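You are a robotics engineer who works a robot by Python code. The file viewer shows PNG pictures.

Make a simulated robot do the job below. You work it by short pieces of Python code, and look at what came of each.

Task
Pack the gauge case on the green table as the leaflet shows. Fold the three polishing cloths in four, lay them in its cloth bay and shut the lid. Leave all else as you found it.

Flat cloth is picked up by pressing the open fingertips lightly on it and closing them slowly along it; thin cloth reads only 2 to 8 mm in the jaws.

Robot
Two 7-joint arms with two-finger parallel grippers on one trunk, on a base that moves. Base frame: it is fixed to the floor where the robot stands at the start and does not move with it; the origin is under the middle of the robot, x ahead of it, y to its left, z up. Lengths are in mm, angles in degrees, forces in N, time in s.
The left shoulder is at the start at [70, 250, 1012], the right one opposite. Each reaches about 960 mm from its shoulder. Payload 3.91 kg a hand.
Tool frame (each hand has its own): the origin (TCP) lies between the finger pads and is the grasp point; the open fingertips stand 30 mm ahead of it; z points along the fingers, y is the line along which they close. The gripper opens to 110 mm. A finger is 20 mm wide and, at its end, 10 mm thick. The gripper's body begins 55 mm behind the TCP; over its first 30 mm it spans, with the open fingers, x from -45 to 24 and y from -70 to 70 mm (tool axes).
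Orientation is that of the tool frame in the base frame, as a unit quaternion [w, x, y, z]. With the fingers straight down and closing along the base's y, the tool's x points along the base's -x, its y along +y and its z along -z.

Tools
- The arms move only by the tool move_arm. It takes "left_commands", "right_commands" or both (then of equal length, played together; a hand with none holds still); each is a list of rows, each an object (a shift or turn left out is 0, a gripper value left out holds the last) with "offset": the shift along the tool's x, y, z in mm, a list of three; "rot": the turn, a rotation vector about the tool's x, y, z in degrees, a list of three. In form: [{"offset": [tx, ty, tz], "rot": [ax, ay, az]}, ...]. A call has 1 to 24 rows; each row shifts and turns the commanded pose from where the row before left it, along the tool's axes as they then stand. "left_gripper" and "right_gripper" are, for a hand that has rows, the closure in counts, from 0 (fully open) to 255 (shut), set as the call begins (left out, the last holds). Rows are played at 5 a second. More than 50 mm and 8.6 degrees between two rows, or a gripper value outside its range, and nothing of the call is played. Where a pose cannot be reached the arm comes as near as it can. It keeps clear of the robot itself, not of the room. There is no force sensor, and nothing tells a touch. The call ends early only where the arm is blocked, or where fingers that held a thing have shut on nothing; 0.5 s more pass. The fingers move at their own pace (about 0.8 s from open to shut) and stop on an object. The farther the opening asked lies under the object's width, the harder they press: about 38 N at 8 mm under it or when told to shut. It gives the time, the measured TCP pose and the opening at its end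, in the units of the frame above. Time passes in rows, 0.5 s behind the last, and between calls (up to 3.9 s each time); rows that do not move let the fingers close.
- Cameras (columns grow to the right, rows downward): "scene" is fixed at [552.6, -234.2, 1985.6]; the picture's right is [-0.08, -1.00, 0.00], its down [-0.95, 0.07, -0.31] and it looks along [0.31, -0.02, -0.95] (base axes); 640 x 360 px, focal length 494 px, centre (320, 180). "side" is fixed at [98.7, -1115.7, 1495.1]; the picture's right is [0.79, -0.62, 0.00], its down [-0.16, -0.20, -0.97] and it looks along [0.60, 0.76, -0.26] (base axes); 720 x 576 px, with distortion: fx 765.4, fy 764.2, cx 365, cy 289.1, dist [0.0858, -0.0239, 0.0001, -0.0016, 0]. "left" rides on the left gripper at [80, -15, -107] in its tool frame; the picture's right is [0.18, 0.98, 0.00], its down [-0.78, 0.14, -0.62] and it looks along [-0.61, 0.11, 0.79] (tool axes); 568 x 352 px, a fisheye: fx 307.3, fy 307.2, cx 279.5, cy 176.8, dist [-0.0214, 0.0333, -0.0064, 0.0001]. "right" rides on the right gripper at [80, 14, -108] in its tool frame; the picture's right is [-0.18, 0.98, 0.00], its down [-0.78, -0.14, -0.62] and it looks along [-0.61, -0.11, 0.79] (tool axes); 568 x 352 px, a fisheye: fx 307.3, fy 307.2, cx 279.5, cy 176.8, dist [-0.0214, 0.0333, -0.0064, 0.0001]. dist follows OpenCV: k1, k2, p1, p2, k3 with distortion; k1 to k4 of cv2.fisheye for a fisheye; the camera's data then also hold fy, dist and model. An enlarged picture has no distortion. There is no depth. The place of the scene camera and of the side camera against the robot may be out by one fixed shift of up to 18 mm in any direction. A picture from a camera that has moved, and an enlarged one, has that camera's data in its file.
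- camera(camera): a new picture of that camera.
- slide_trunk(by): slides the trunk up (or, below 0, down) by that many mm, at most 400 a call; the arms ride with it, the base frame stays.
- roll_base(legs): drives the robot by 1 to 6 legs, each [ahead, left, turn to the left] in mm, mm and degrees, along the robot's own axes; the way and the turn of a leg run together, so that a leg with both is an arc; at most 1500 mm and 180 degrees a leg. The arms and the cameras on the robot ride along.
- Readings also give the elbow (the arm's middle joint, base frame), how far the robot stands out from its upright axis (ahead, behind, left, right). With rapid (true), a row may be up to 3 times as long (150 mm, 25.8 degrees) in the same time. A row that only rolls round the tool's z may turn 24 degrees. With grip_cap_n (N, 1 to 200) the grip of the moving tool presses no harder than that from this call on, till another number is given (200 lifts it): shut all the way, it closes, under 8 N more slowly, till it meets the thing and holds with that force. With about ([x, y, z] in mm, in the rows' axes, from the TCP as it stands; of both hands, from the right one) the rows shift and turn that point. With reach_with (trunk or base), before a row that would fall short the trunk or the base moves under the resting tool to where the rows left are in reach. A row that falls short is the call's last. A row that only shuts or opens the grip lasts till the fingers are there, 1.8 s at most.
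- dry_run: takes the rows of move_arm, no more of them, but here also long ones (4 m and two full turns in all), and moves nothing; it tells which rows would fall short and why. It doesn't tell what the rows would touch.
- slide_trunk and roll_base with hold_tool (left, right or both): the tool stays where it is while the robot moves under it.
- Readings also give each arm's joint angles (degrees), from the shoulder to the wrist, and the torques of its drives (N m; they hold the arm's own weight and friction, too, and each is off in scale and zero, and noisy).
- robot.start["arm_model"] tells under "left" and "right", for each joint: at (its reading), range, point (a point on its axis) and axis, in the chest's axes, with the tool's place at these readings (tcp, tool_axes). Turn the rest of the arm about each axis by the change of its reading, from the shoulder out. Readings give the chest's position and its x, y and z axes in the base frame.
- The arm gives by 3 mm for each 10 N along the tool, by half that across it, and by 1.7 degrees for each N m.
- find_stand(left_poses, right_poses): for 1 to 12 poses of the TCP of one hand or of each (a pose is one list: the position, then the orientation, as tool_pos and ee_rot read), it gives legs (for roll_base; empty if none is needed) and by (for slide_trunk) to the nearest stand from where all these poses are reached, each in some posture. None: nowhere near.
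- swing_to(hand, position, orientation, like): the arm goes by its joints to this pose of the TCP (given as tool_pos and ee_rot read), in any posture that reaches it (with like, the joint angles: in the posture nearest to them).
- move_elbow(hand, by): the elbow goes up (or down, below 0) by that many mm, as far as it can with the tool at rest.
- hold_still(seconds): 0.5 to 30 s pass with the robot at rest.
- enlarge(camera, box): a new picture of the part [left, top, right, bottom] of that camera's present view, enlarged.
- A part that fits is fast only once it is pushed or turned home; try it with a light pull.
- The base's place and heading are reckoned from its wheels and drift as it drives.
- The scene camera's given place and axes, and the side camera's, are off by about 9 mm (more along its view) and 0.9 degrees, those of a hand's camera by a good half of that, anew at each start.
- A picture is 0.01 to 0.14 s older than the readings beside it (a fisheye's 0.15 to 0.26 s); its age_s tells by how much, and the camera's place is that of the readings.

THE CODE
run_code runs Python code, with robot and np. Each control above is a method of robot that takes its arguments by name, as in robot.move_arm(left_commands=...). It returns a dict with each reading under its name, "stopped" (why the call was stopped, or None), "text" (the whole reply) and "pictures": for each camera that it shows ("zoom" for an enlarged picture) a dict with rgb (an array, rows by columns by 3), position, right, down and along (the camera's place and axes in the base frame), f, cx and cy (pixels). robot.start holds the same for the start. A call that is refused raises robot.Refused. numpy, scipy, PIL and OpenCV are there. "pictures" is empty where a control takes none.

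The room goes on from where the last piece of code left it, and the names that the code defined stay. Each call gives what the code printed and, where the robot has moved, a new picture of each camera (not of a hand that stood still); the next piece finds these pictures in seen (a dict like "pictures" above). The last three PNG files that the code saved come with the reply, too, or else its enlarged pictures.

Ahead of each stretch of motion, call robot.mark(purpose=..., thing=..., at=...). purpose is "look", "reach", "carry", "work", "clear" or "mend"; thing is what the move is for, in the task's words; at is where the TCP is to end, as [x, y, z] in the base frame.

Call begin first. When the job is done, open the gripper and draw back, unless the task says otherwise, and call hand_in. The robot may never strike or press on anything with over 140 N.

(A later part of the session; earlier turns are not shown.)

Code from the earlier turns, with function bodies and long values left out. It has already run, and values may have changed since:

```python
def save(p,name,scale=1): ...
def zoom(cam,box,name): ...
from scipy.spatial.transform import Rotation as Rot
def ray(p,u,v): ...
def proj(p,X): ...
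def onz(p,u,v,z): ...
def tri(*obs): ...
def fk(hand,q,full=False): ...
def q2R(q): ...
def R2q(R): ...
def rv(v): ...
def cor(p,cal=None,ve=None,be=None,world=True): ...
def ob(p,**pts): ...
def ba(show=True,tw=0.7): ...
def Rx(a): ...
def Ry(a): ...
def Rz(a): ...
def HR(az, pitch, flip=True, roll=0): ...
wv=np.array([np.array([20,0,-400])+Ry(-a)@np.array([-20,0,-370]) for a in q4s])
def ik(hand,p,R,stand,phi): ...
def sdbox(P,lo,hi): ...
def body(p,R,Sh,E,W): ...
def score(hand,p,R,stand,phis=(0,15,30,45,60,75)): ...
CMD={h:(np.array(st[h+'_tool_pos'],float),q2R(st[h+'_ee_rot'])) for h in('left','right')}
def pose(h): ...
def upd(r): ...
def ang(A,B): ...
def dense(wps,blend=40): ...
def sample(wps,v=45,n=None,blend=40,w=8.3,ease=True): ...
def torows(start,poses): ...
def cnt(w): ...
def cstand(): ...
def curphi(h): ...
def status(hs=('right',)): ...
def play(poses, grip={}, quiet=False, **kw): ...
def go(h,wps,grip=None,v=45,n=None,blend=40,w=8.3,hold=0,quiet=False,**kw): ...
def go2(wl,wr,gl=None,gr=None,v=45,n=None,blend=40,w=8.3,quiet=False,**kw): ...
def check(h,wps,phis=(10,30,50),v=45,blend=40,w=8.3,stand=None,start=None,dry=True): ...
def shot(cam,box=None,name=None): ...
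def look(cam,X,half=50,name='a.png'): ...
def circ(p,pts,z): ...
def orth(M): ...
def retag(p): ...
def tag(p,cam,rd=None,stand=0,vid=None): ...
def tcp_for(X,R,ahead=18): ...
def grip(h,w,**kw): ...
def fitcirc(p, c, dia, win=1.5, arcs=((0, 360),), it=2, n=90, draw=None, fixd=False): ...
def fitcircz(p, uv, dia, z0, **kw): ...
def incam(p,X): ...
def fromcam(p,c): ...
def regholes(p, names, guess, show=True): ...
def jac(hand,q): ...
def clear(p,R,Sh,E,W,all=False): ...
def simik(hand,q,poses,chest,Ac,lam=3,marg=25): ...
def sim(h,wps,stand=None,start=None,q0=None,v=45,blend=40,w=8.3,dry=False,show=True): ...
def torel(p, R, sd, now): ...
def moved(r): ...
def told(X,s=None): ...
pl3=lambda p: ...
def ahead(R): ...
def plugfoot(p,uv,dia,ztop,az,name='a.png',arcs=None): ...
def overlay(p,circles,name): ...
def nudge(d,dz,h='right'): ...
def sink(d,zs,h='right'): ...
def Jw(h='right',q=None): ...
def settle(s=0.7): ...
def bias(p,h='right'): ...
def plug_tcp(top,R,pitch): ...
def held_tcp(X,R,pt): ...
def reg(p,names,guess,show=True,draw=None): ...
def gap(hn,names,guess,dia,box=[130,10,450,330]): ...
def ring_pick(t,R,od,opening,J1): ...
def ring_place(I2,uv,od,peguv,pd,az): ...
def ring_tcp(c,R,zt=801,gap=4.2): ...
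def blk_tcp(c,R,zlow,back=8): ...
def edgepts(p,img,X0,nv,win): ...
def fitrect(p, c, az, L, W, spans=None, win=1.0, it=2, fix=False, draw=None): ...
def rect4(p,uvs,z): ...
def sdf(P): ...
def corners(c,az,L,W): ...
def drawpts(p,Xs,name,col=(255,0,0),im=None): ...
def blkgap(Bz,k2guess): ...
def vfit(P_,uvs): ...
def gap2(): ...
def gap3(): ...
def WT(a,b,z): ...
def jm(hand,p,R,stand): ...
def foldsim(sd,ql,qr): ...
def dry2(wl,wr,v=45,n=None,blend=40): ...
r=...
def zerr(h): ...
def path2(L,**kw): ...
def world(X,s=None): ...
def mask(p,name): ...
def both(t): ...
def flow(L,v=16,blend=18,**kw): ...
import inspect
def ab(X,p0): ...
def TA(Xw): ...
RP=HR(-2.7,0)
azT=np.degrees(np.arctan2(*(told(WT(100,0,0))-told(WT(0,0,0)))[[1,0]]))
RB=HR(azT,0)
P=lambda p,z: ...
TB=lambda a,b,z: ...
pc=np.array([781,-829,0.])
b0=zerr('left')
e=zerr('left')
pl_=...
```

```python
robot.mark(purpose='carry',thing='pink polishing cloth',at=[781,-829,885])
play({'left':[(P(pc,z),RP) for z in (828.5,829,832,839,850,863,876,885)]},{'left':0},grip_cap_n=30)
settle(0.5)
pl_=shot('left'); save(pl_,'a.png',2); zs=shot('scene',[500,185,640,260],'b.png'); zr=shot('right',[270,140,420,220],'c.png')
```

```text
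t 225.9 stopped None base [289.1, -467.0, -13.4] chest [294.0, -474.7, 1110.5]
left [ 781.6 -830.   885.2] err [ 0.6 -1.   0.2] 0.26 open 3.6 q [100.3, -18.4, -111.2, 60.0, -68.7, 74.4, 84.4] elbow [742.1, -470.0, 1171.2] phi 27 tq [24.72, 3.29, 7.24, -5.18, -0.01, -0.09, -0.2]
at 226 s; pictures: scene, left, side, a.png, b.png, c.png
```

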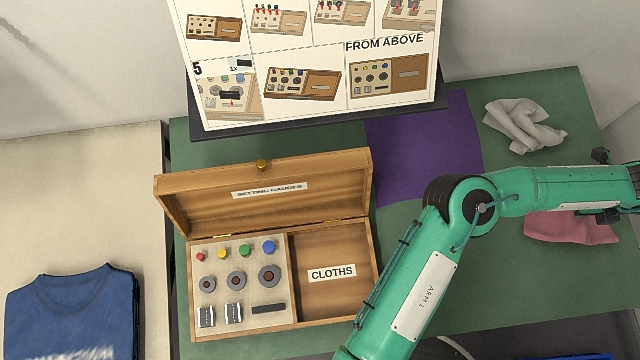

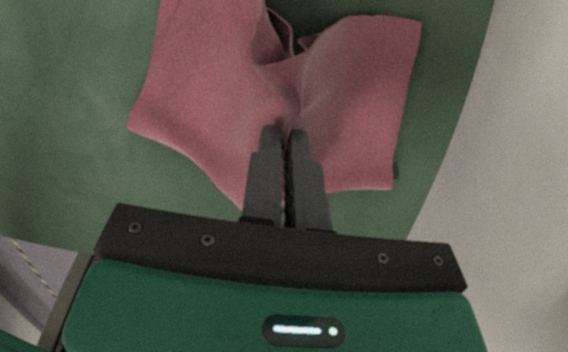

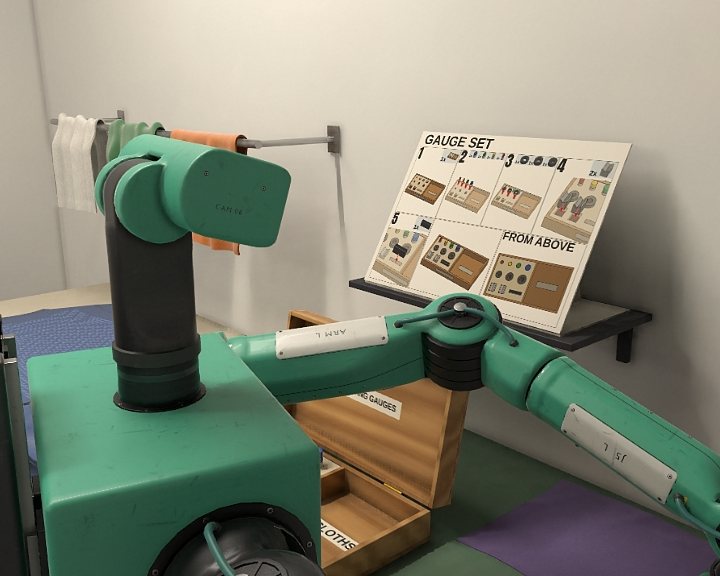

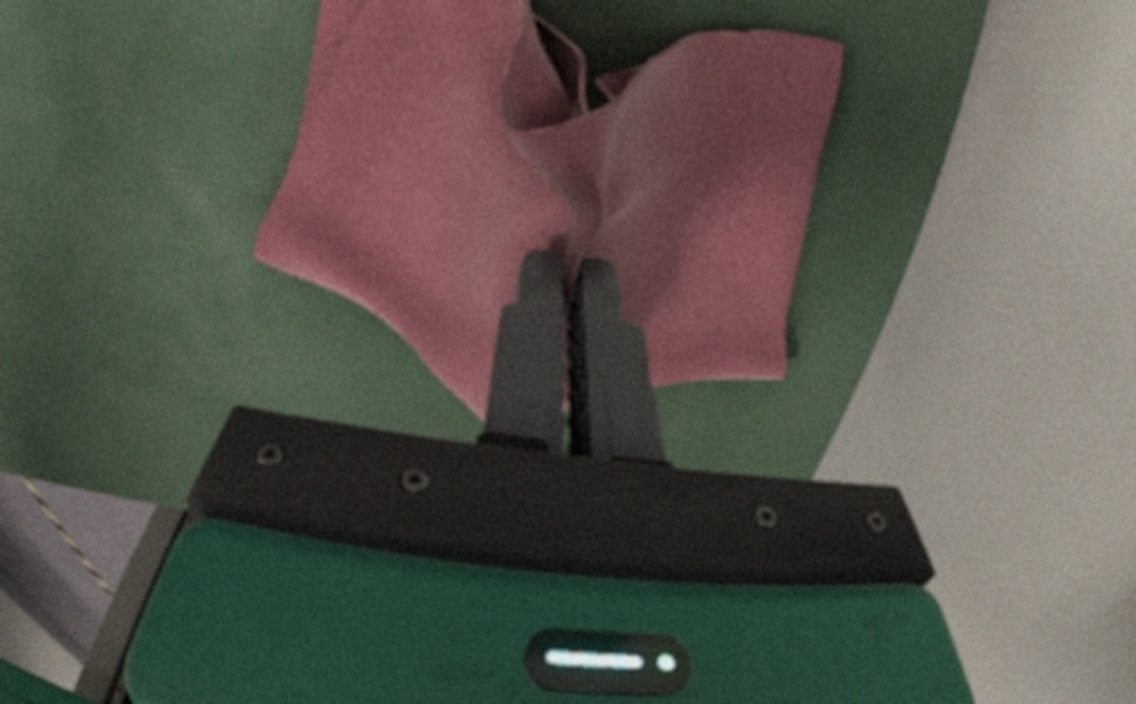

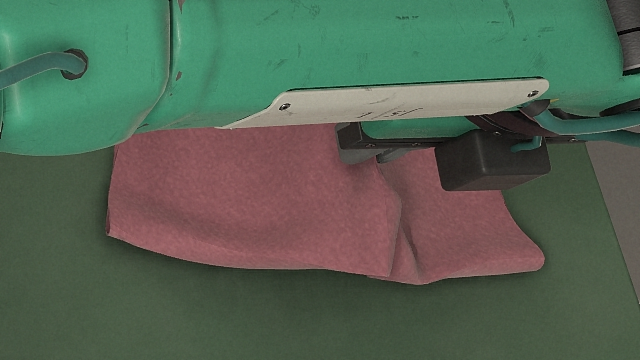

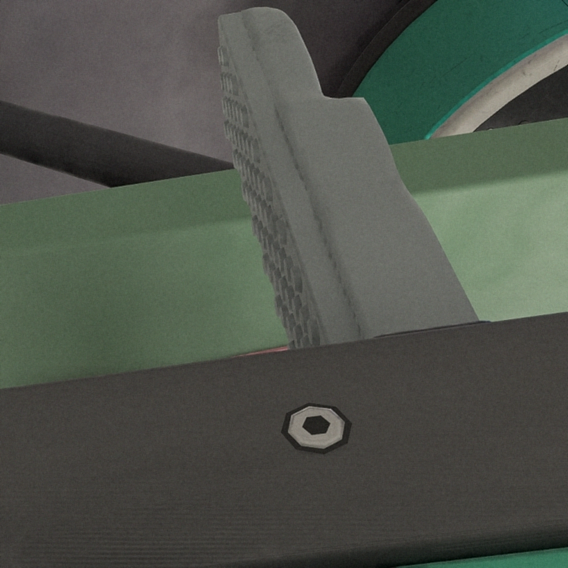

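```python
robot.mark(purpose='carry',thing='pink polishing cloth',at=[781,-829,935])
play({'left':[(P(pc,z),RP) for z in (893,905,917,928,935)]})
settle(0.5)
pl_=shot('left'); save(pl_,'a.png',2); zs=shot('scene',[500,185,640,260],'b.png'); zl=shot('left',[170,0,390,220],'c.png')
```

```text
t 227.8 stopped None base [289.1, -467.0, -13.4] chest [294.0, -474.6, 1110.5]
left [ 781.1 -829.3  935.2] err [ 0.1 -0.3  0.2] 0.26 open 3.6 q [104.3, -17.6, -108.1, 60.5, -66.6, 78.0, 84.1] elbow [739.1, -463.9, 1197.9] phi 27 tq [26.47, 4.21, 7.13, -5.28, 0.07, -0.08, -0.24]
at 228 s; pictures: scene, left, side, a.png, b.png, c.png
```

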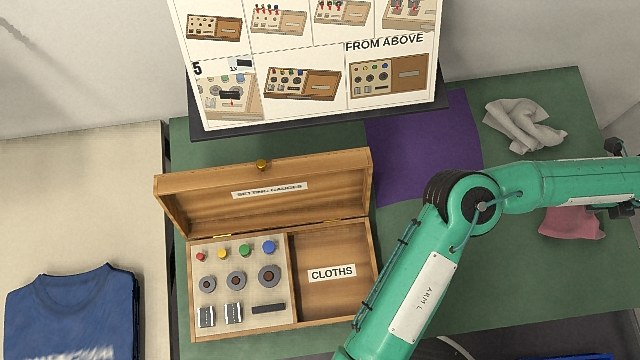

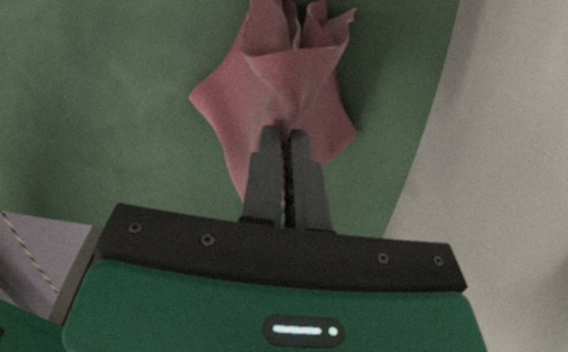

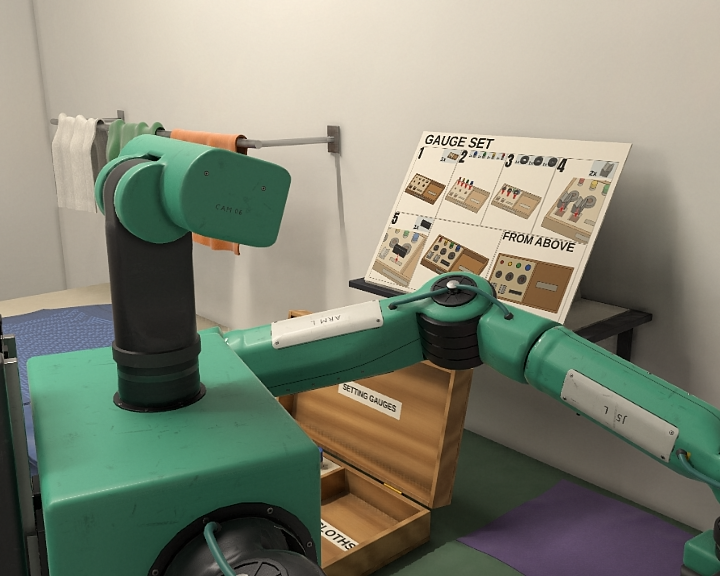

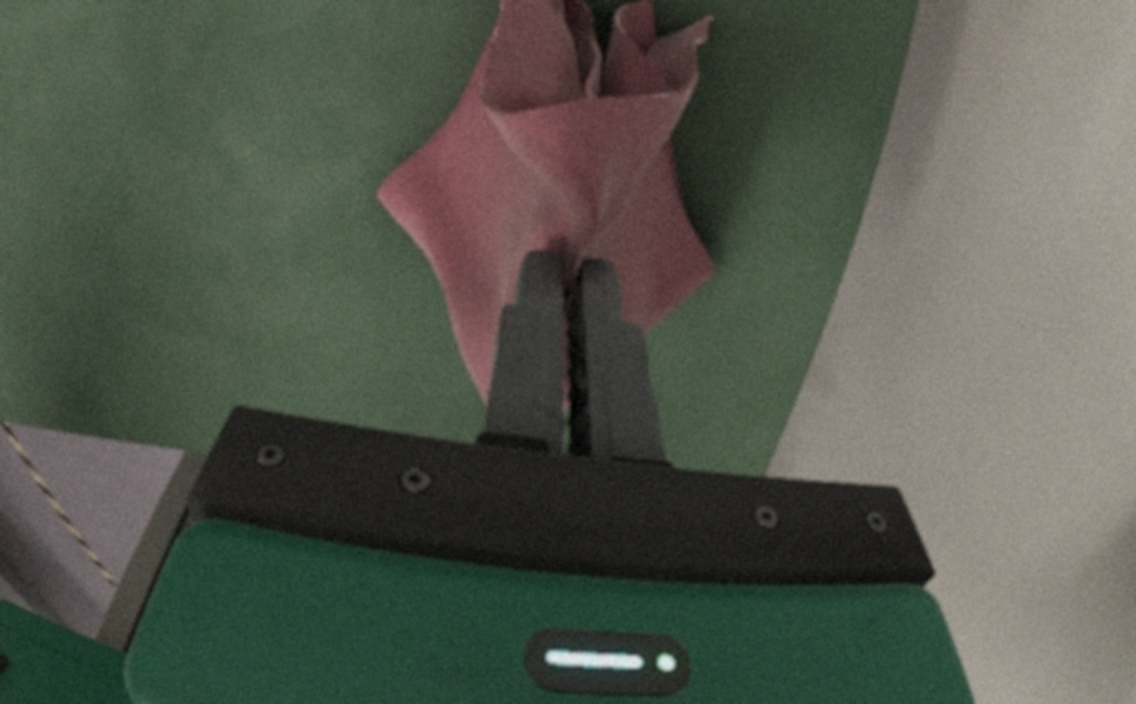

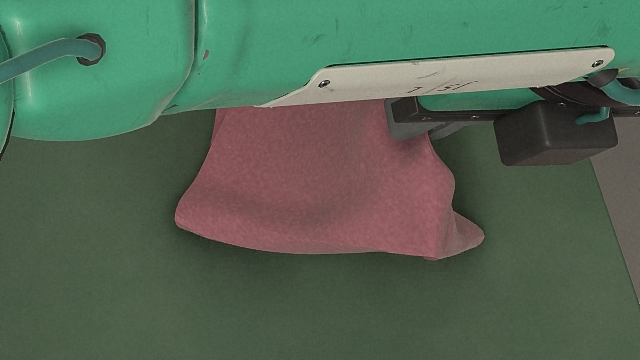

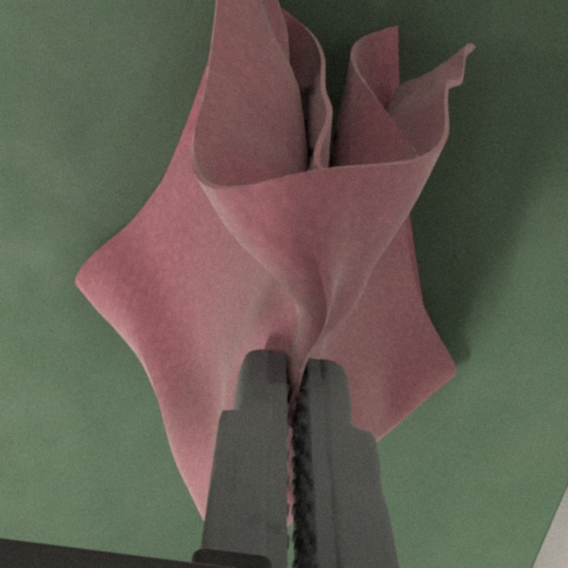

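```python
def vpath(h,wps,vs,blend=30,w=8.3,ease0=True):
    # speed varies along the way: vs[i] is the row length at waypoint i (0 = start)
    W=[CMD[h]]+list(wps); Y=dense(W,blend); Rs=Rot.from_quat(Y[:,3:])
    d=np.linalg.norm(np.diff(Y[:,:3],axis=0),axis=1); s=np.r_[0,np.cumsum(d)]
    sw=np.r_[0,np.cumsum([np.linalg.norm(W[i+1][0]-W[i][0])+1e-6 for i in range(len(W)-1)])]; sw*=s[-1]/sw[-1]
    v=np.interp((s[1:]+s[:-1])/2,sw,vs)
    dt=np.maximum(d/v,np.degrees((Rs[:-1].inv()*Rs[1:]).magnitude())/w)+1e-9; T=np.r_[0,np.cumsum(dt)]
    n=int(np.ceil(T[-1])); t=np.arange(1,n+1)/n*T[-1]
    Yi=np.stack([np.interp(t,T,Y[:,k]) for k in range(7)],1)
    return [(y[:3],Rot.from_quat(y[3:]).as_matrix()) for y in Yi]
print(TA(world(CMD['left'][0])))
wc=[(P(pc,965)+[0,25,0],RP),(TB(122,-600,968),RB),(TB(119,-435,962),RB),(TB(119,-370,938),RB),(TB(119,-318,905),RB),(TB(119,-284,872),RB),(TB(119,-262,855),RB)]
ps=vpath('left',wc,[15,30,45,32,24,20,16,9]); print(len(ps))
sim('left',wc,blend=30)
print(robot.dry_run(left_commands=torows(CMD['left'],ps[::-1][::2][::-1]))['text'])
```

```text
[ 157.5 -891.3]
24
left rows 17 err 0.0 jmargin [48.  8. 23.  1. 63. 35. 66.] end q [ 108.   87. -123.  142. -101.   80.   74.] elbow [ 553.  131. 1113.] 
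    {'lid': (22, 'cam', 16), 'plugs': (43, 'grip', 16), 'case': (59, 'grip', 16)}
every row is in reach
at 228 s; pictures: scene, side
```

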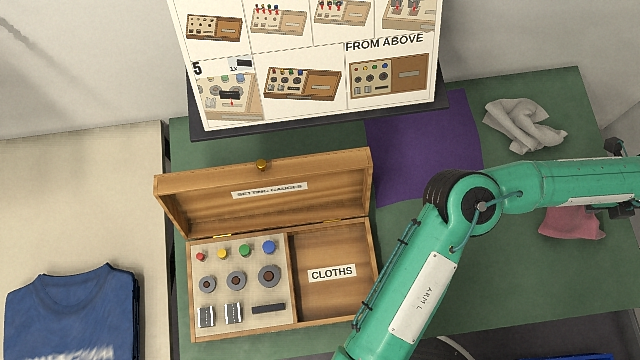

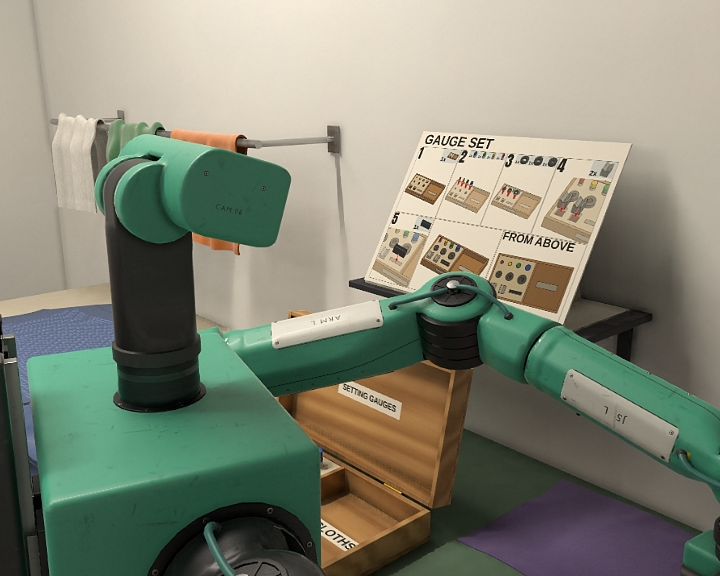

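```python
robot.mark(purpose='carry',thing='pink polishing cloth',at=[float(x) for x in wc[-1][0]])
play({'left':ps})
settle(0.5)
pl_=shot('left'); save(pl_,'a.png',2); zs=shot('scene',[230,200,430,340],'b.png'); zd=shot('side',[300,380,480,576],'c.png')
```

```text
t 234.3 stopped None base [289.1, -467.0, -13.4] chest [293.5, -471.5, 1108.4]
left [ 697.1 -204.8  853.9] err [ 0.6 -0.6 -1.1] 0.32 open 3.6 q [109.5, 85.9, -124.1, 142.5, -101.2, 80.0, 74.5] elbow [554.1, 131.8, 1113.0] phi 7 tq [9.96, -4.3, 7.08, 0.67, 0.05, -0.05, -0.1]
at 235 s; pictures: scene, left, side, a.png, b.png, c.png
```

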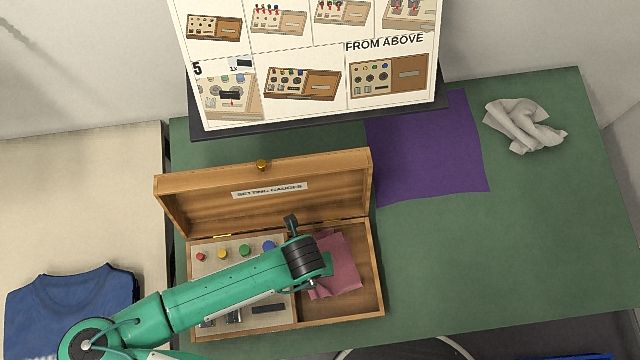

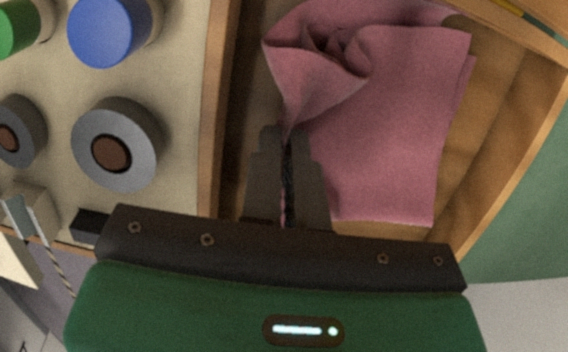

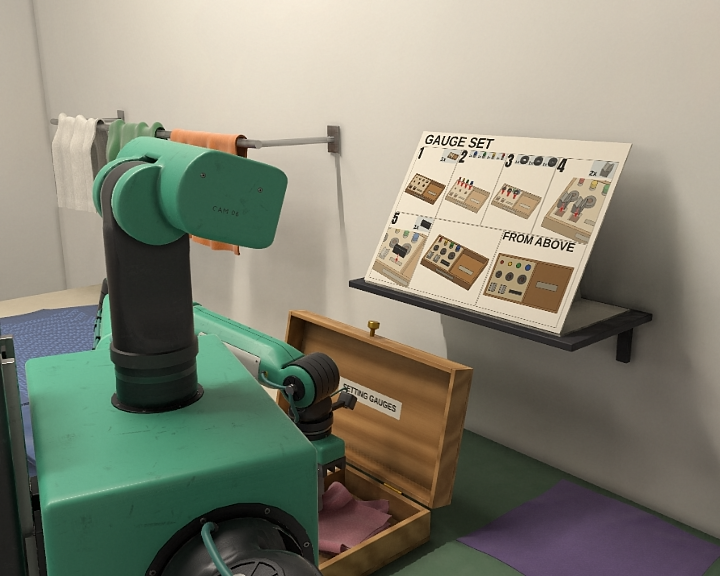

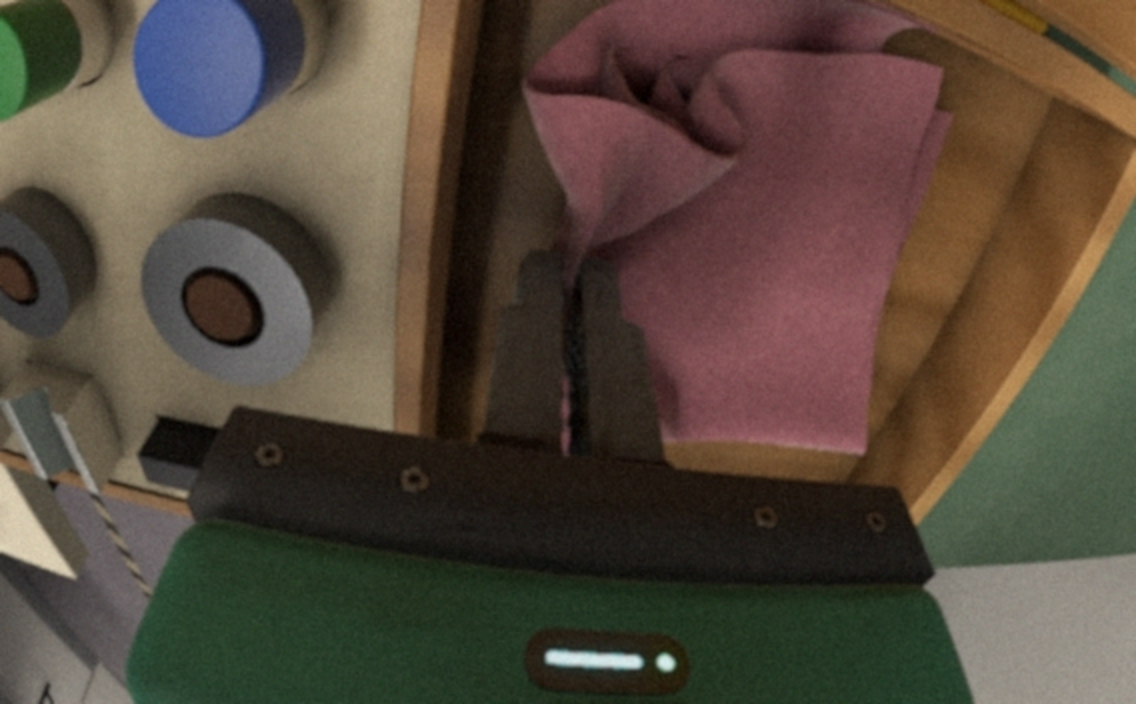

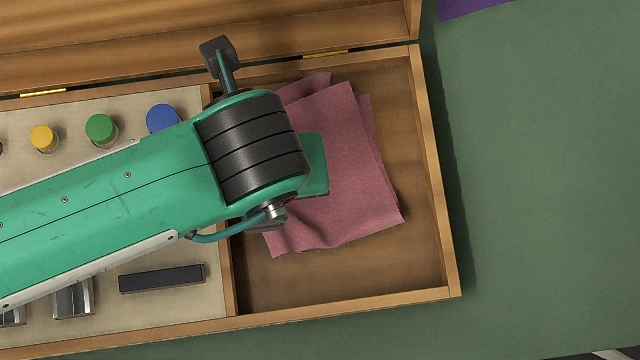

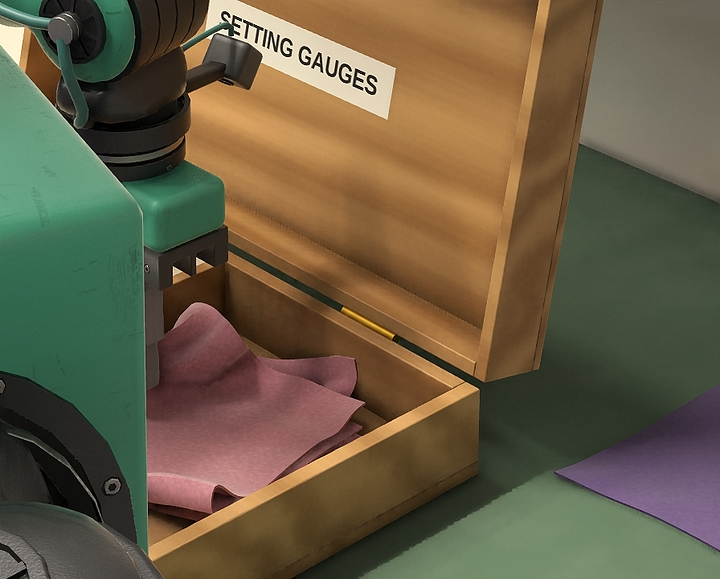

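```python
robot.mark(purpose='clear',thing='pink polishing cloth',at=[float(x) for x in TB(119,-310,945)])
L=[TB(119,-262,854),TB(119,-262,854),TB(119,-262,860),TB(119,-263,875),TB(119,-266,895),TB(119,-277,917),TB(119,-296,936),TB(119,-310,945)]
play({'left':[(x,RB) for x in L]},{'left':20})
settle(0.5)
pl_=shot('left'); save(pl_,'a.png',2); zs=shot('scene',[230,200,430,340],'b.png'); zd=shot('side',[300,420,440,576],'c.png')
```

```text
t 237.1 stopped None base [289.1, -467.0, -13.4] chest [293.5, -471.9, 1110.4]
left [ 700.6 -253.2  945.2] err [ 0.6 -1.1  0.2] 0.32 open 19.6 q [118.2, 76.4, -114.6, 143.3, -84.1, 86.5, 82.7] elbow [605.1, 105.9, 1156.1] phi 5 tq [11.62, -4.99, 6.43, -3.47, 0.0, -0.19, -0.07]
at 238 s; pictures: scene, left, side, a.png, b.png, c.png
```

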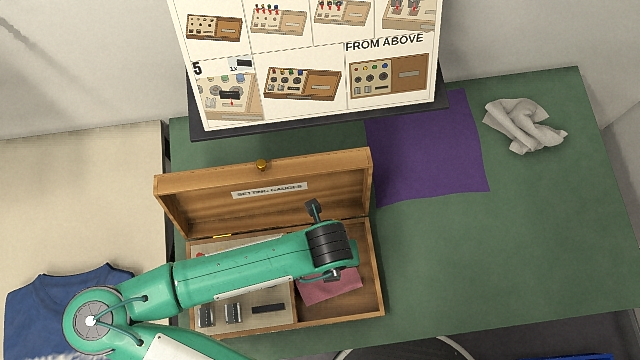

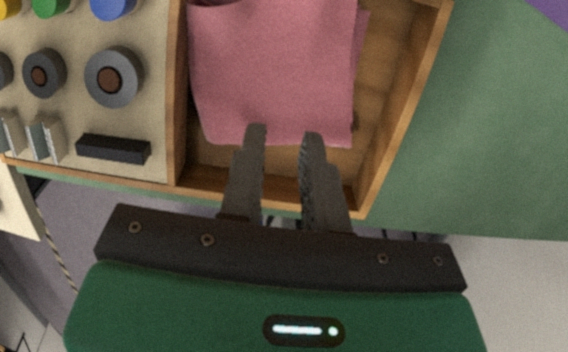

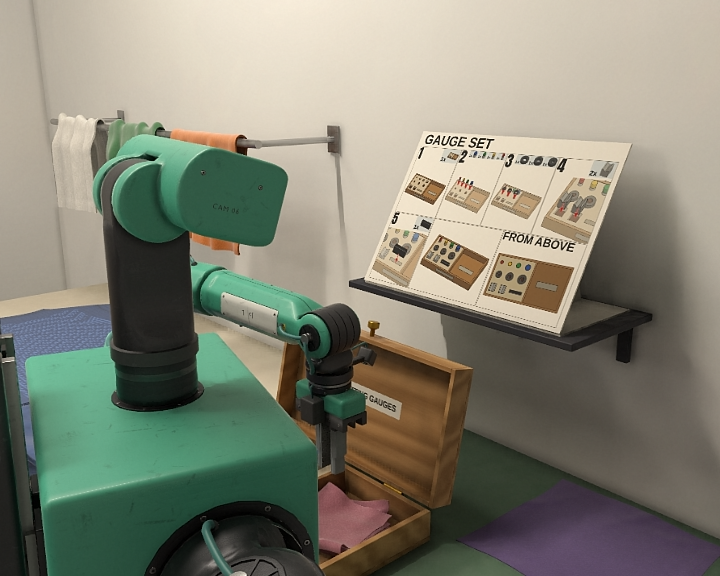

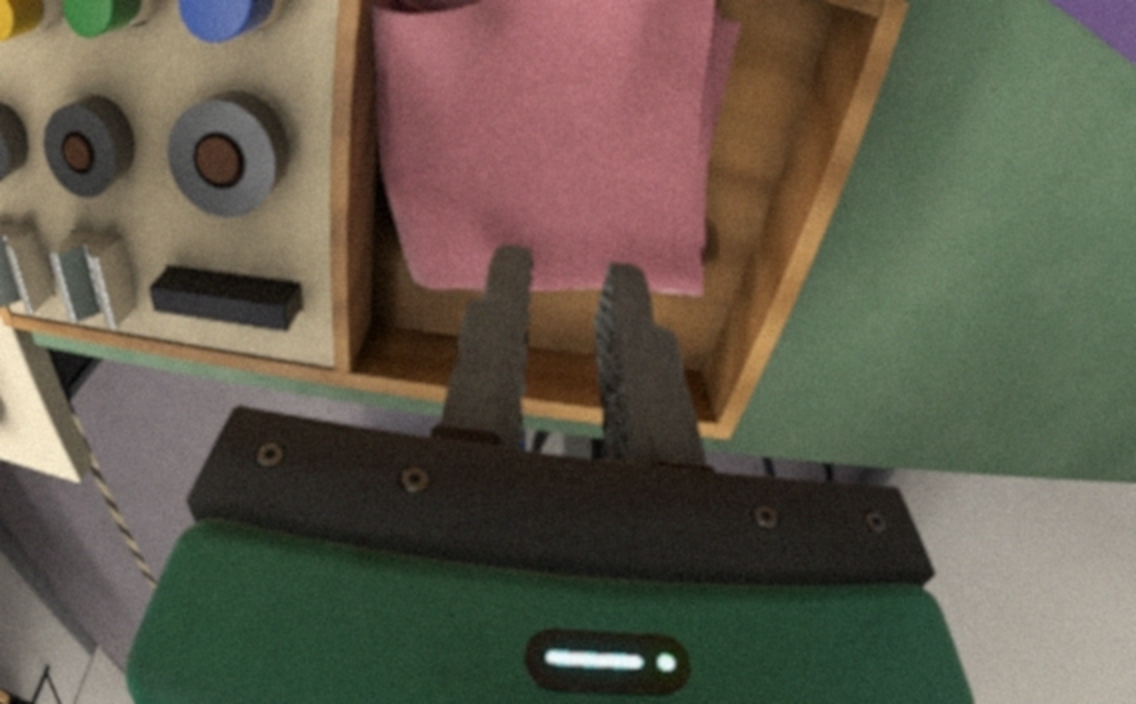

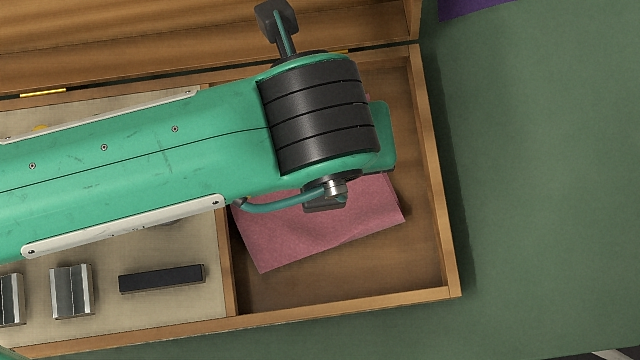

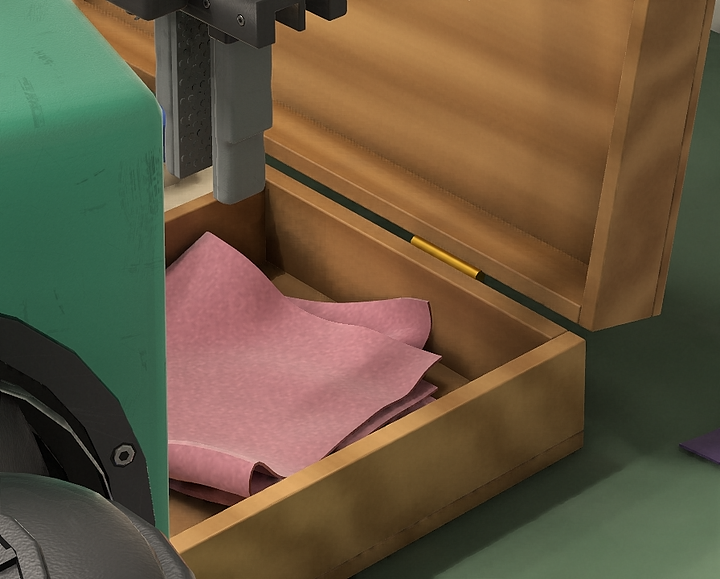

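```python
zs=shot('scene',[350,60,620,215],'a.png'); zd=shot('side',[440,440,720,576],'b.png')
print(zs['rgb'].shape)
```

```text
(360, 640, 3)
at 238 s; pictures: a.png, b.png
```

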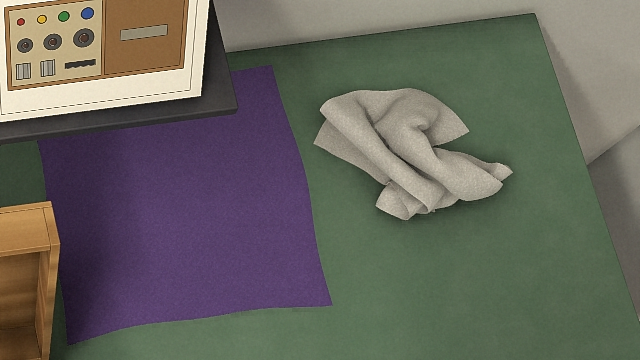

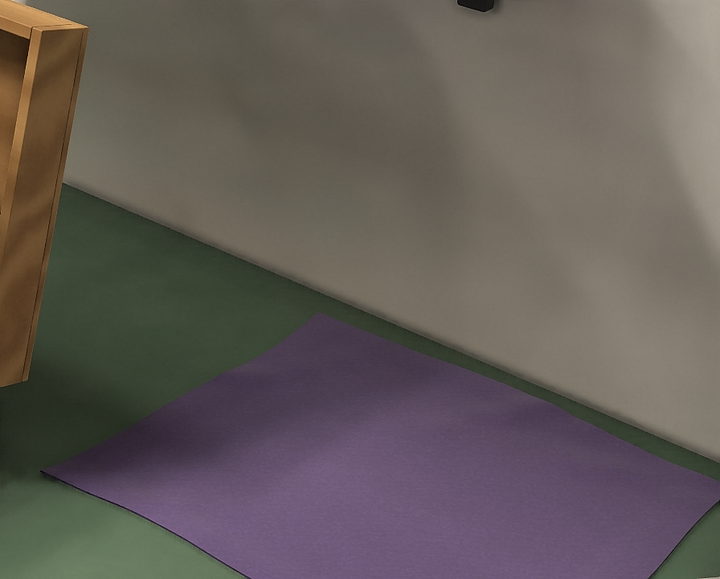

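```python
cs=cor(zs)
for k,(u,v,z) in {'FL':(69,344,802),'FR':(333,305,802),'BR':(272,66,802),'Fm':(200,314,802),'Rm':(306,180,802),'Lm':(47,190,802),'gL':(314,145,804),'gL2':(319,108,820),'gN':(376,206,806),'gN2':(407,220,804)}.items():
    X=onz(cs,u,v,z); print(k,told(X).round(1),TA(X))
RF=HR(azT-90,0)
wr=[(TB(290,-1000,960),RF),(TB(305,-700,935),RF),(TB(310,-604,900),RF),(TB(310,-604,852),RF)]
q=sim('right',wr,dry=True)
wd=[(TB(310,-604,832),RF),(TB(200,-612,832),RF),(TB(88,-656,832),RF),(TB(100,-680,880),RF),(TB(170,-758,860),RF),(TB(170,-758,832),RF),(TB(170,-758,965),RF),(TB(25,-758,842),RF)]
sim('right',wd,start=wr[-1],q0=q)
wl=[(TB(119,-420,965),HR(-30,0)),(TB(165,-522,900),RF),(TB(170,-522,830),RF),(TB(170,-522,965),RF),(TB(25,-522,842),RF)]
sim('left',wl)
```

```text
FL [ 839.4 -380.4  802. ] [ 248.6 -448.2]
FR [ 864.3 -659.8  802. ] [ 253.  -728.7]
BR [1146.1 -638.2  802. ] [ 535.6 -727.8]
Fm [ 863.2 -519.9  802. ] [ 262.1 -589. ]
Rm [1006.4 -654.2  802. ] [ 395.1 -733.5]
Lm [1012.4 -373.1  802. ] [ 421.7 -453.5]
gL [1046.2 -668.7  804. ] [ 433.7 -750.9]
gL2 [1082.6 -675.2  820. ] [ 469.5 -760. ]
gN [ 970.2 -722.6  806. ] [ 354.  -799.1]
gN2 [ 953.  -753.6  804. ] [ 334.5 -828.7]
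right rows 15 err 0.0 jmargin [65. 24. 35. 63. 86. 32. 31.] end q [  96.    1. -110.   73.  -78.   73.  141.] elbow [ 694. -812. 1147.] 
    {'shelf': (13, 'wrist', 12), 'leaflet': (45, 'wrist', 12)}
    dry: every row is in reach
right rows 16 err 0.0 jmargin [54. 25. 22. 11. 68. 44.  4.] end q [ 107.   38. -124.  133.  -96.   64.  165.] elbow [  558. -1028.  1195.] 
    {'shelf': (59, 'wrist', 0), 'leaflet': (86, 'wrist', 0), 'table': (88, 'grip', 1)}
left rows 19 err 0.0 jmargin [52. 49. 33.  1. 64. 30. 91.] end q [  98.   26. -114.  138. -100.   71.   40.] elbow [ 812. -177. 1155.] 
    {'knob': (23, 'upper', 18), 'lid': (29, 'upper', 18), 'shelf': (52, 'upper', 18), 'leaflet': (64, 'upper', 18), 'case': (69, 'grip', 18)}
at 238 s; pictures: scene, side
```

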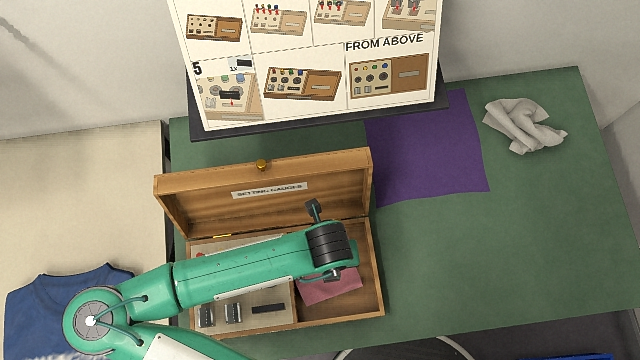

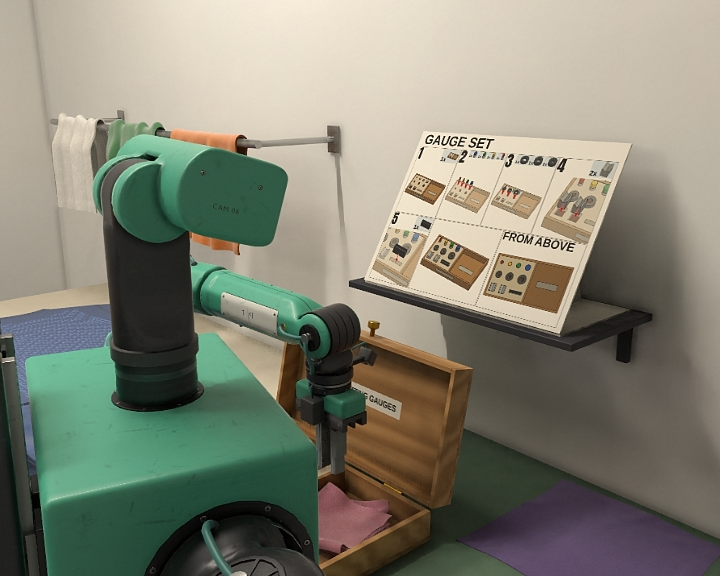

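```python
for b in (-522,-560,-600):
    wl=[(TB(119,-420,965),HR(-30,0)),(TB(165,b,900),RF),(TB(170,b,830),RF)]
    print('b',b); q=sim('left',wl)
    for bb in (b-40,b-100):
        sim('left',[(TB(170,b-10,965),RF),(TB(150,bb,950),RF),(TB(30,bb,842),RF)],start=wl[-1],q0=q)
```

```text
b -522
left rows 14 err 0.0 jmargin [52. 58. 33.  1. 70. 30. 91.] end q [  98.   35. -114.  120.  -94.   70.   12.] elbow [ 796. -113. 1148.] 
    {'lid': (25, 'fore', 13), 'knob': (29, 'upper', 13), 'case': (60, 'grip', 13), 'shelf': (63, 'upper', 13), 'leaflet': (75, 'upper', 13), 'table': (86, 'grip', 13)}
left rows 9 err 0.0 jmargin [ 62.  43.  35.  12.  67.  37. 132.] end q [  98.   20. -112.  132.  -97.   70.   40.] elbow [ 816. -216. 1159.] 
    {'lid': (33, 'upper', 8), 'knob': (39, 'fore', 0), 'shelf': (52, 'upper', 8), 'leaflet': (63, 'upper', 8), 'case': (78, 'grip', 0)}
left rows 10 err 0.0 jmargin [ 62.  35.  35.  20.  70.  36. 133.] end q [  99.   12. -111.  124.  -94.   69.   39.] elbow [ 815. -275. 1164.] 
    {'lid': (35, 'fore', 0), 'knob': (39, 'fore', 0), 'shelf': (57, 'upper', 9), 'leaflet': (69, 'upper', 9), 'case': (78, 'grip', 0)}
b -560
left rows 14 err 0.0 jmargin [52. 52. 33.  1. 71. 30. 91.] end q [  97.   29. -113.  116.  -93.   70.   14.] elbow [ 807. -152. 1147.] 
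    {'knob': (18, 'upper', 13), 'lid': (19, 'fore', 13), 'shelf': (54, 'upper', 13), 'leaflet': (66, 'upper', 13), 'table': (86, 'grip', 13)}
left rows 9 err 0.0 jmargin [ 63.  38.  36.  17.  69.  37. 133.] end q [  98.   15. -111.  127.  -95.   70.   39.] elbow [ 817. -253. 1161.] 
    {'knob': (28, 'upper', 0), 'lid': (30, 'fore', 0), 'shelf': (53, 'upper', 8), 'leaflet': (65, 'upper', 8)}
left rows 10 err 0.0 jmargin [ 63.  30.  36.  26.  73.  36. 134.] end q [  98.    7. -110.  118.  -91.   69.   38.] elbow [ 811. -308. 1163.] 
    {'knob': (29, 'upper', 0), 'lid': (30, 'fore', 0), 'shelf': (58, 'upper', 0), 'leaflet': (70, 'upper', 0)}
b -600
left rows 14 err 0.0 jmargin [52. 47. 33.  1. 73. 30. 91.] end q [  96.   24. -112.  111.  -91.   70.   15.] elbow [ 815. -192. 1146.] 
    {'lid': (16, 'fore', 13), 'knob': (19, 'upper', 13), 'shelf': (49, 'upper', 13), 'leaflet': (61, 'upper', 13), 'table': (86, 'grip', 13)}
left rows 9 err 0.0 jmargin [ 64.  32.  37.  23.  71.  37. 134.] end q [  98.    9. -110.  121.  -93.   70.   38.] elbow [ 814. -290. 1161.] 
    {'lid': (26, 'fore', 0), 'knob': (28, 'upper', 0), 'shelf': (53, 'upper', 0), 'leaflet': (64, 'upper', 0)}
left rows 10 err 0.0 jmargin [ 64.  25.  37.  32.  75.  36. 136.] end q [  98.    2. -109.  112.  -89.   70.   36.] elbow [ 805. -342. 1160.] 
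    {'lid': (27, 'fore', 0), 'knob': (29, 'upper', 0), 'shelf': (53, 'upper', 0), 'leaflet': (64, 'upper', 0)}
at 238 s; pictures: none, as the robot has not moved
```

```python
for dz in (60,100):
    sd=list(cstand()); sd[3]+=dz; print('dz',dz)
    s0=(CMD['left'][0]+[0,0,dz],CMD['left'][1])
    wl=[(TB(119,-420,965),HR(-30,0)),(TB(165,-522,900),RF),(TB(170,-522,830),RF)]
    q=sim('left',wl,stand=sd,start=s0)
    w2=[(TB(170,-530,965),RF),(TB(150,-580,950),RF),(TB(30,-600,842),RF)]
    q=sim('left',w2,start=wl[-1],q0=q,stand=sd)
    w3=[(TB(40,-620,900),RF),(TB(85,-718,890),RB),(TB(85,-718,830),RB),(TB(85,-710,965),RB),(TB(119,-435,962),RB),(TB(119,-262,860),RB),(TB(119,-280,940),RB)]
    q=sim('left',w3,start=w2[-1],q0=q,stand=sd)
    s0=(CMD['right'][0]+[0,0,dz],CMD['right'][1])
    wr=[(TB(280,-950,960),RF),(TB(295,-700,910),RF),(TB(300,-606,875),RF),(TB(300,-606,832),RF)]
    q=sim('right',wr,stand=sd,start=s0)
    wd=[(TB(190,-612,832),RF),(TB(78,-658,832),RF),(TB(100,-680,880),RF),(TB(170,-758,860),RF),(TB(170,-758,832),RF),(TB(170,-766,965),RF),(TB(150,-816,950),RF),(TB(30,-836,842),RF)]
    sim('right',wd,start=wr[-1],q0=q,stand=sd)
```

```text
dz 60
left rows 14 err 0.0 jmargin [53. 56. 28.  1. 63. 31. 91.] end q [  93.   33. -119.  117. -101.   65.   14.] elbow [ 803. -128. 1181.] 
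    {'lid': (31, 'fore', 13), 'knob': (44, 'fore', 13), 'case': (60, 'grip', 13), 'shelf': (66, 'upper', 13), 'leaflet': (77, 'upper', 13), 'table': (86, 'grip', 13)}
left rows 9 err 0.0 jmargin [ 66.  36.  29.  20.  61.  42. 131.] end q [  92.   13. -117.  124. -103.   67.   41.] elbow [ 819. -263. 1178.] 
    {'lid': (40, 'fore', 0), 'knob': (55, 'fore', 0), 'shelf': (57, 'upper', 8), 'leaflet': (68, 'upper', 8), 'case': (79, 'grip', 0)}
left rows 28 err 0.0 jmargin [64. 27. 26.  1. 57. 33. 55.] end q [ 106.   83. -116.  143.  -97.   82.   78.] elbow [ 576.  124. 1181.] 
    {'lid': (27, 'cam', 24), 'shelf': (65, 'upper', 0), 'plugs': (67, 'grip', 24), 'knob': (70, 'cam', 27), 'leaflet': (74, 'upper', 0), 'case': (86, 'grip', 24)}
right rows 15 err 0.0 jmargin [65. 24. 34. 61. 81. 32. 29.] end q [  89.    1. -113.   72.  -83.   68.  142.] elbow [ 696. -810. 1158.] 
    {'shelf': (34, 'wrist', 12), 'leaflet': (65, 'wrist', 12), 'table': (88, 'grip', 14)}
right rows 17 err 0.0 jmargin [67. 26. 27. 16. 59. 40.  2.] end q [  94.   51. -120.  128. -105.   67.  151.] elbow [  492. -1084.  1181.] 
    {'shelf': (74, 'wrist', 0), 'table': (88, 'grip', 0)}
dz 100
left rows 14 err 0.0 jmargin [54. 54. 25.  1. 60. 31. 91.] end q [  90.   31. -122.  114. -104.   61.   15.] elbow [ 806. -140. 1202.] 
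    {'lid': (33, 'fore', 13), 'knob': (57, 'fore', 13), 'case': (60, 'grip', 13), 'shelf': (72, 'upper', 13), 'leaflet': (82, 'upper', 13), 'table': (86, 'grip', 13)}
left rows 9 err 0.0 jmargin [ 69.  35.  26.  22.  56.  46. 131.] end q [  88.   12. -120.  122. -108.   66.   41.] elbow [ 819. -269. 1190.] 
    {'lid': (42, 'fore', 0), 'shelf': (63, 'upper', 8), 'knob': (69, 'fore', 0), 'leaflet': (73, 'upper', 8), 'case': (79, 'grip', 0)}
left rows 28 err 0.0 jmargin [71. 27. 25.  2. 51. 37. 55.] end q [  99.   82. -118.  142. -104.   78.   79.] elbow [ 585.  121. 1214.] 
    {'lid': (27, 'cam', 24), 'plugs': (67, 'grip', 24), 'shelf': (68, 'upper', 12), 'knob': (70, 'cam', 27), 'leaflet': (79, 'upper', 0), 'case': (86, 'grip', 24)}
right rows 16 err 0.0 jmargin [65. 23. 33. 62. 78. 33. 30.] end q [  85.   -0. -114.   69.  -86.   66.  142.] elbow [ 695. -803. 1171.] 
    {'shelf': (34, 'wrist', 13), 'leaflet': (65, 'wrist', 13), 'table': (88, 'grip', 15)}
right rows 17 err 0.0 jmargin [76. 25. 29. 19. 53. 38.  3.] end q [  83.   52. -114.  125. -111.   69.  150.] elbow [  486. -1085.  1172.] 
    {'shelf': (74, 'wrist', 0), 'table': (88, 'grip', 0)}
at 238 s; pictures: none, as the robot has not moved
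```

```python
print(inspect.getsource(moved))
robot.mark(purpose='reach',thing='purple polishing cloth',at=[float(x) for x in TB(300,-606,833)])
r=robot.slide_trunk(by=90); moved(r); status(['left','right'])
RD_=HR(-62,0)
wr=[(TB(270,-930,975),HR(-78,0)),(TB(292,-700,905),RD_),(TB(300,-608,872),RD_),(TB(300,-606,852),RD_)]
q=sim('right',wr,dry=True)
sim('right',[(TB(300,-606,832),RD_),(TB(190,-612,832),RD_),(TB(78,-658,832),RD_)],start=wr[-1],q0=q)
```

```text
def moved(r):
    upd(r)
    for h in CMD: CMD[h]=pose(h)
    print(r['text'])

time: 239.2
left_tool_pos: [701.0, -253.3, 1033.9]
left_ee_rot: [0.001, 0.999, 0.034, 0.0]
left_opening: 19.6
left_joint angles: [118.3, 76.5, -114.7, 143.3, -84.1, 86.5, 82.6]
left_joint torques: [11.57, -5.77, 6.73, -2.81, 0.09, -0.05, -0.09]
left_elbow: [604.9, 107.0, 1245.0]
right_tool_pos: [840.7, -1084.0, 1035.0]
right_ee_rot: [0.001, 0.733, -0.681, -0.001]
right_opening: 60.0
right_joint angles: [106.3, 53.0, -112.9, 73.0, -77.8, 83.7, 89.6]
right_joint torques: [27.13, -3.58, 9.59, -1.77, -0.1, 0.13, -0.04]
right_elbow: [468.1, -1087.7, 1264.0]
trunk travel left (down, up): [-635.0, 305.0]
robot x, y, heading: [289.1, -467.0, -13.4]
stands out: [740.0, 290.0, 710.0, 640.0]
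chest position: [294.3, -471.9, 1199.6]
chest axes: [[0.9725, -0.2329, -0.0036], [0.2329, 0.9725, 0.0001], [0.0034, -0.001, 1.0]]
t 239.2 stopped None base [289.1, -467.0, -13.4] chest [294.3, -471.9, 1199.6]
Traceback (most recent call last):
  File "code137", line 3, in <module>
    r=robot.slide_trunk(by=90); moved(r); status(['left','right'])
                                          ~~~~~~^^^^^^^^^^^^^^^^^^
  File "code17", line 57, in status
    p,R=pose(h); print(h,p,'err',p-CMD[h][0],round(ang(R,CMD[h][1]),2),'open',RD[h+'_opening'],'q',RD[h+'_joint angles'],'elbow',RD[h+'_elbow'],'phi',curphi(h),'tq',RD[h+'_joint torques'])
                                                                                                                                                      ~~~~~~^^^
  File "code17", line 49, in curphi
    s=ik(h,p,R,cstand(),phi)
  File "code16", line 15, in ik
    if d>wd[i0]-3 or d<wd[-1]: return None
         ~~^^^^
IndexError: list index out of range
at 239 s; pictures: scene, right, left, side
```

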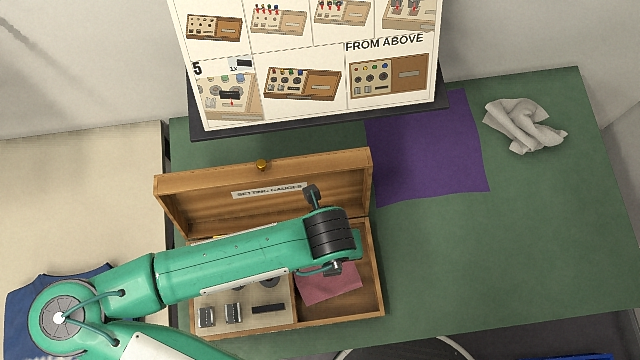

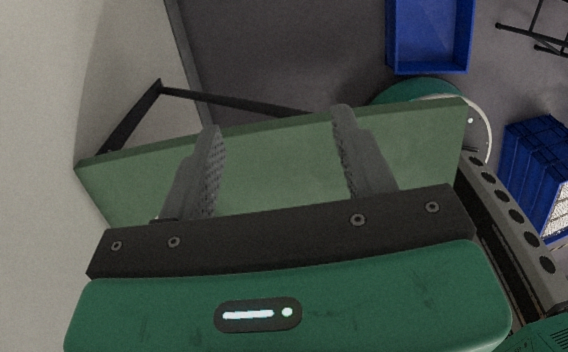

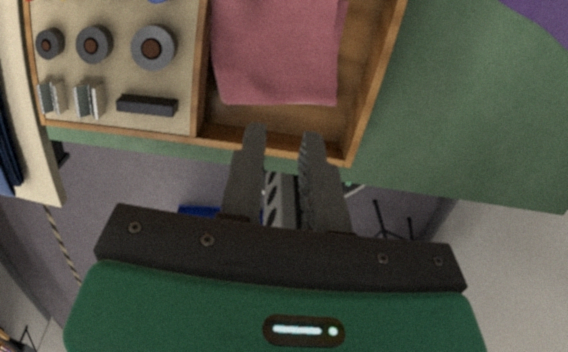

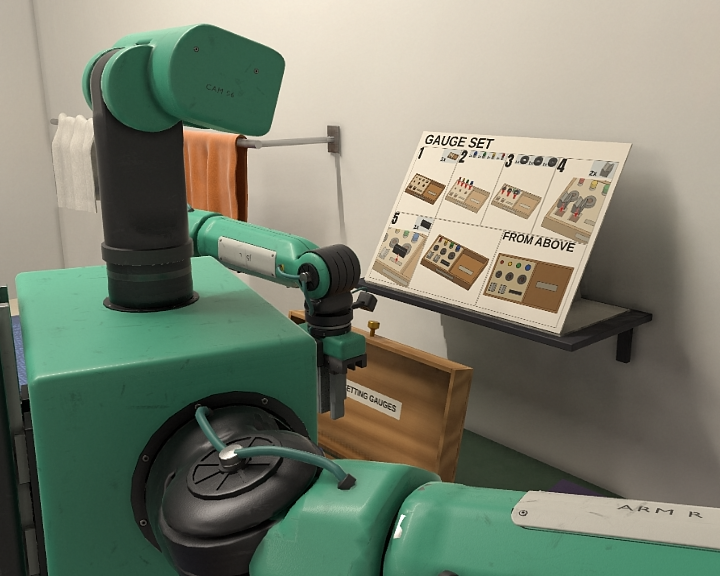

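```python
wd=np.linalg.norm(wv,axis=1)
status(['left','right'])
RD_=HR(-62,0)
w_r=[(TB(270,-930,975),HR(-78,0)),(TB(292,-700,905),RD_),(TB(300,-608,872),RD_),(TB(300,-606,852),RD_)]
q=sim('right',w_r,dry=True)
sim('right',[(TB(300,-606,832),RD_),(TB(190,-612,832),RD_),(TB(78,-658,832),RD_)],start=w_r[-1],q0=q)
```

```text
t 239.2 stopped None base [289.1, -467.0, -13.4] chest [294.3, -471.9, 1199.6]
left [ 701.  -253.3 1033.9] err [0. 0. 0.] 0.0 open 19.6 q [118.3, 76.5, -114.7, 143.3, -84.1, 86.5, 82.6] elbow [604.9, 107.0, 1245.0] phi 5 tq [11.57, -5.77, 6.73, -2.81, 0.09, -0.05, -0.09]
right [  840.7 -1084.   1035. ] err [0. 0. 0.] 0.0 open 60.0 q [106.3, 53.0, -112.9, 73.0, -77.8, 83.7, 89.6] elbow [468.1, -1087.7, 1264.0] phi 14 tq [27.13, -3.58, 9.59, -1.77, -0.1, 0.13, -0.04]
right rows 15 err 0.0 jmargin [65. 24. 34. 60. 79. 32. 53.] end q [  88.    1. -112.   71.  -85.   68.  119.] elbow [ 696. -810. 1178.] 
    {'shelf': (34, 'wrist', 13), 'leaflet': (64, 'wrist', 13)}
    dry: every row is in reach
right rows 7 err 0.0 jmargin [78. 24. 25. 27. 61. 48. 22.] end q [  92.   18. -122.  117. -103.   62.  150.] elbow [ 655. -925. 1202.] 
    {'shelf': (64, 'wrist', 0), 'table': (88, 'grip', 1)}
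at 239 s; pictures: scene, side
```

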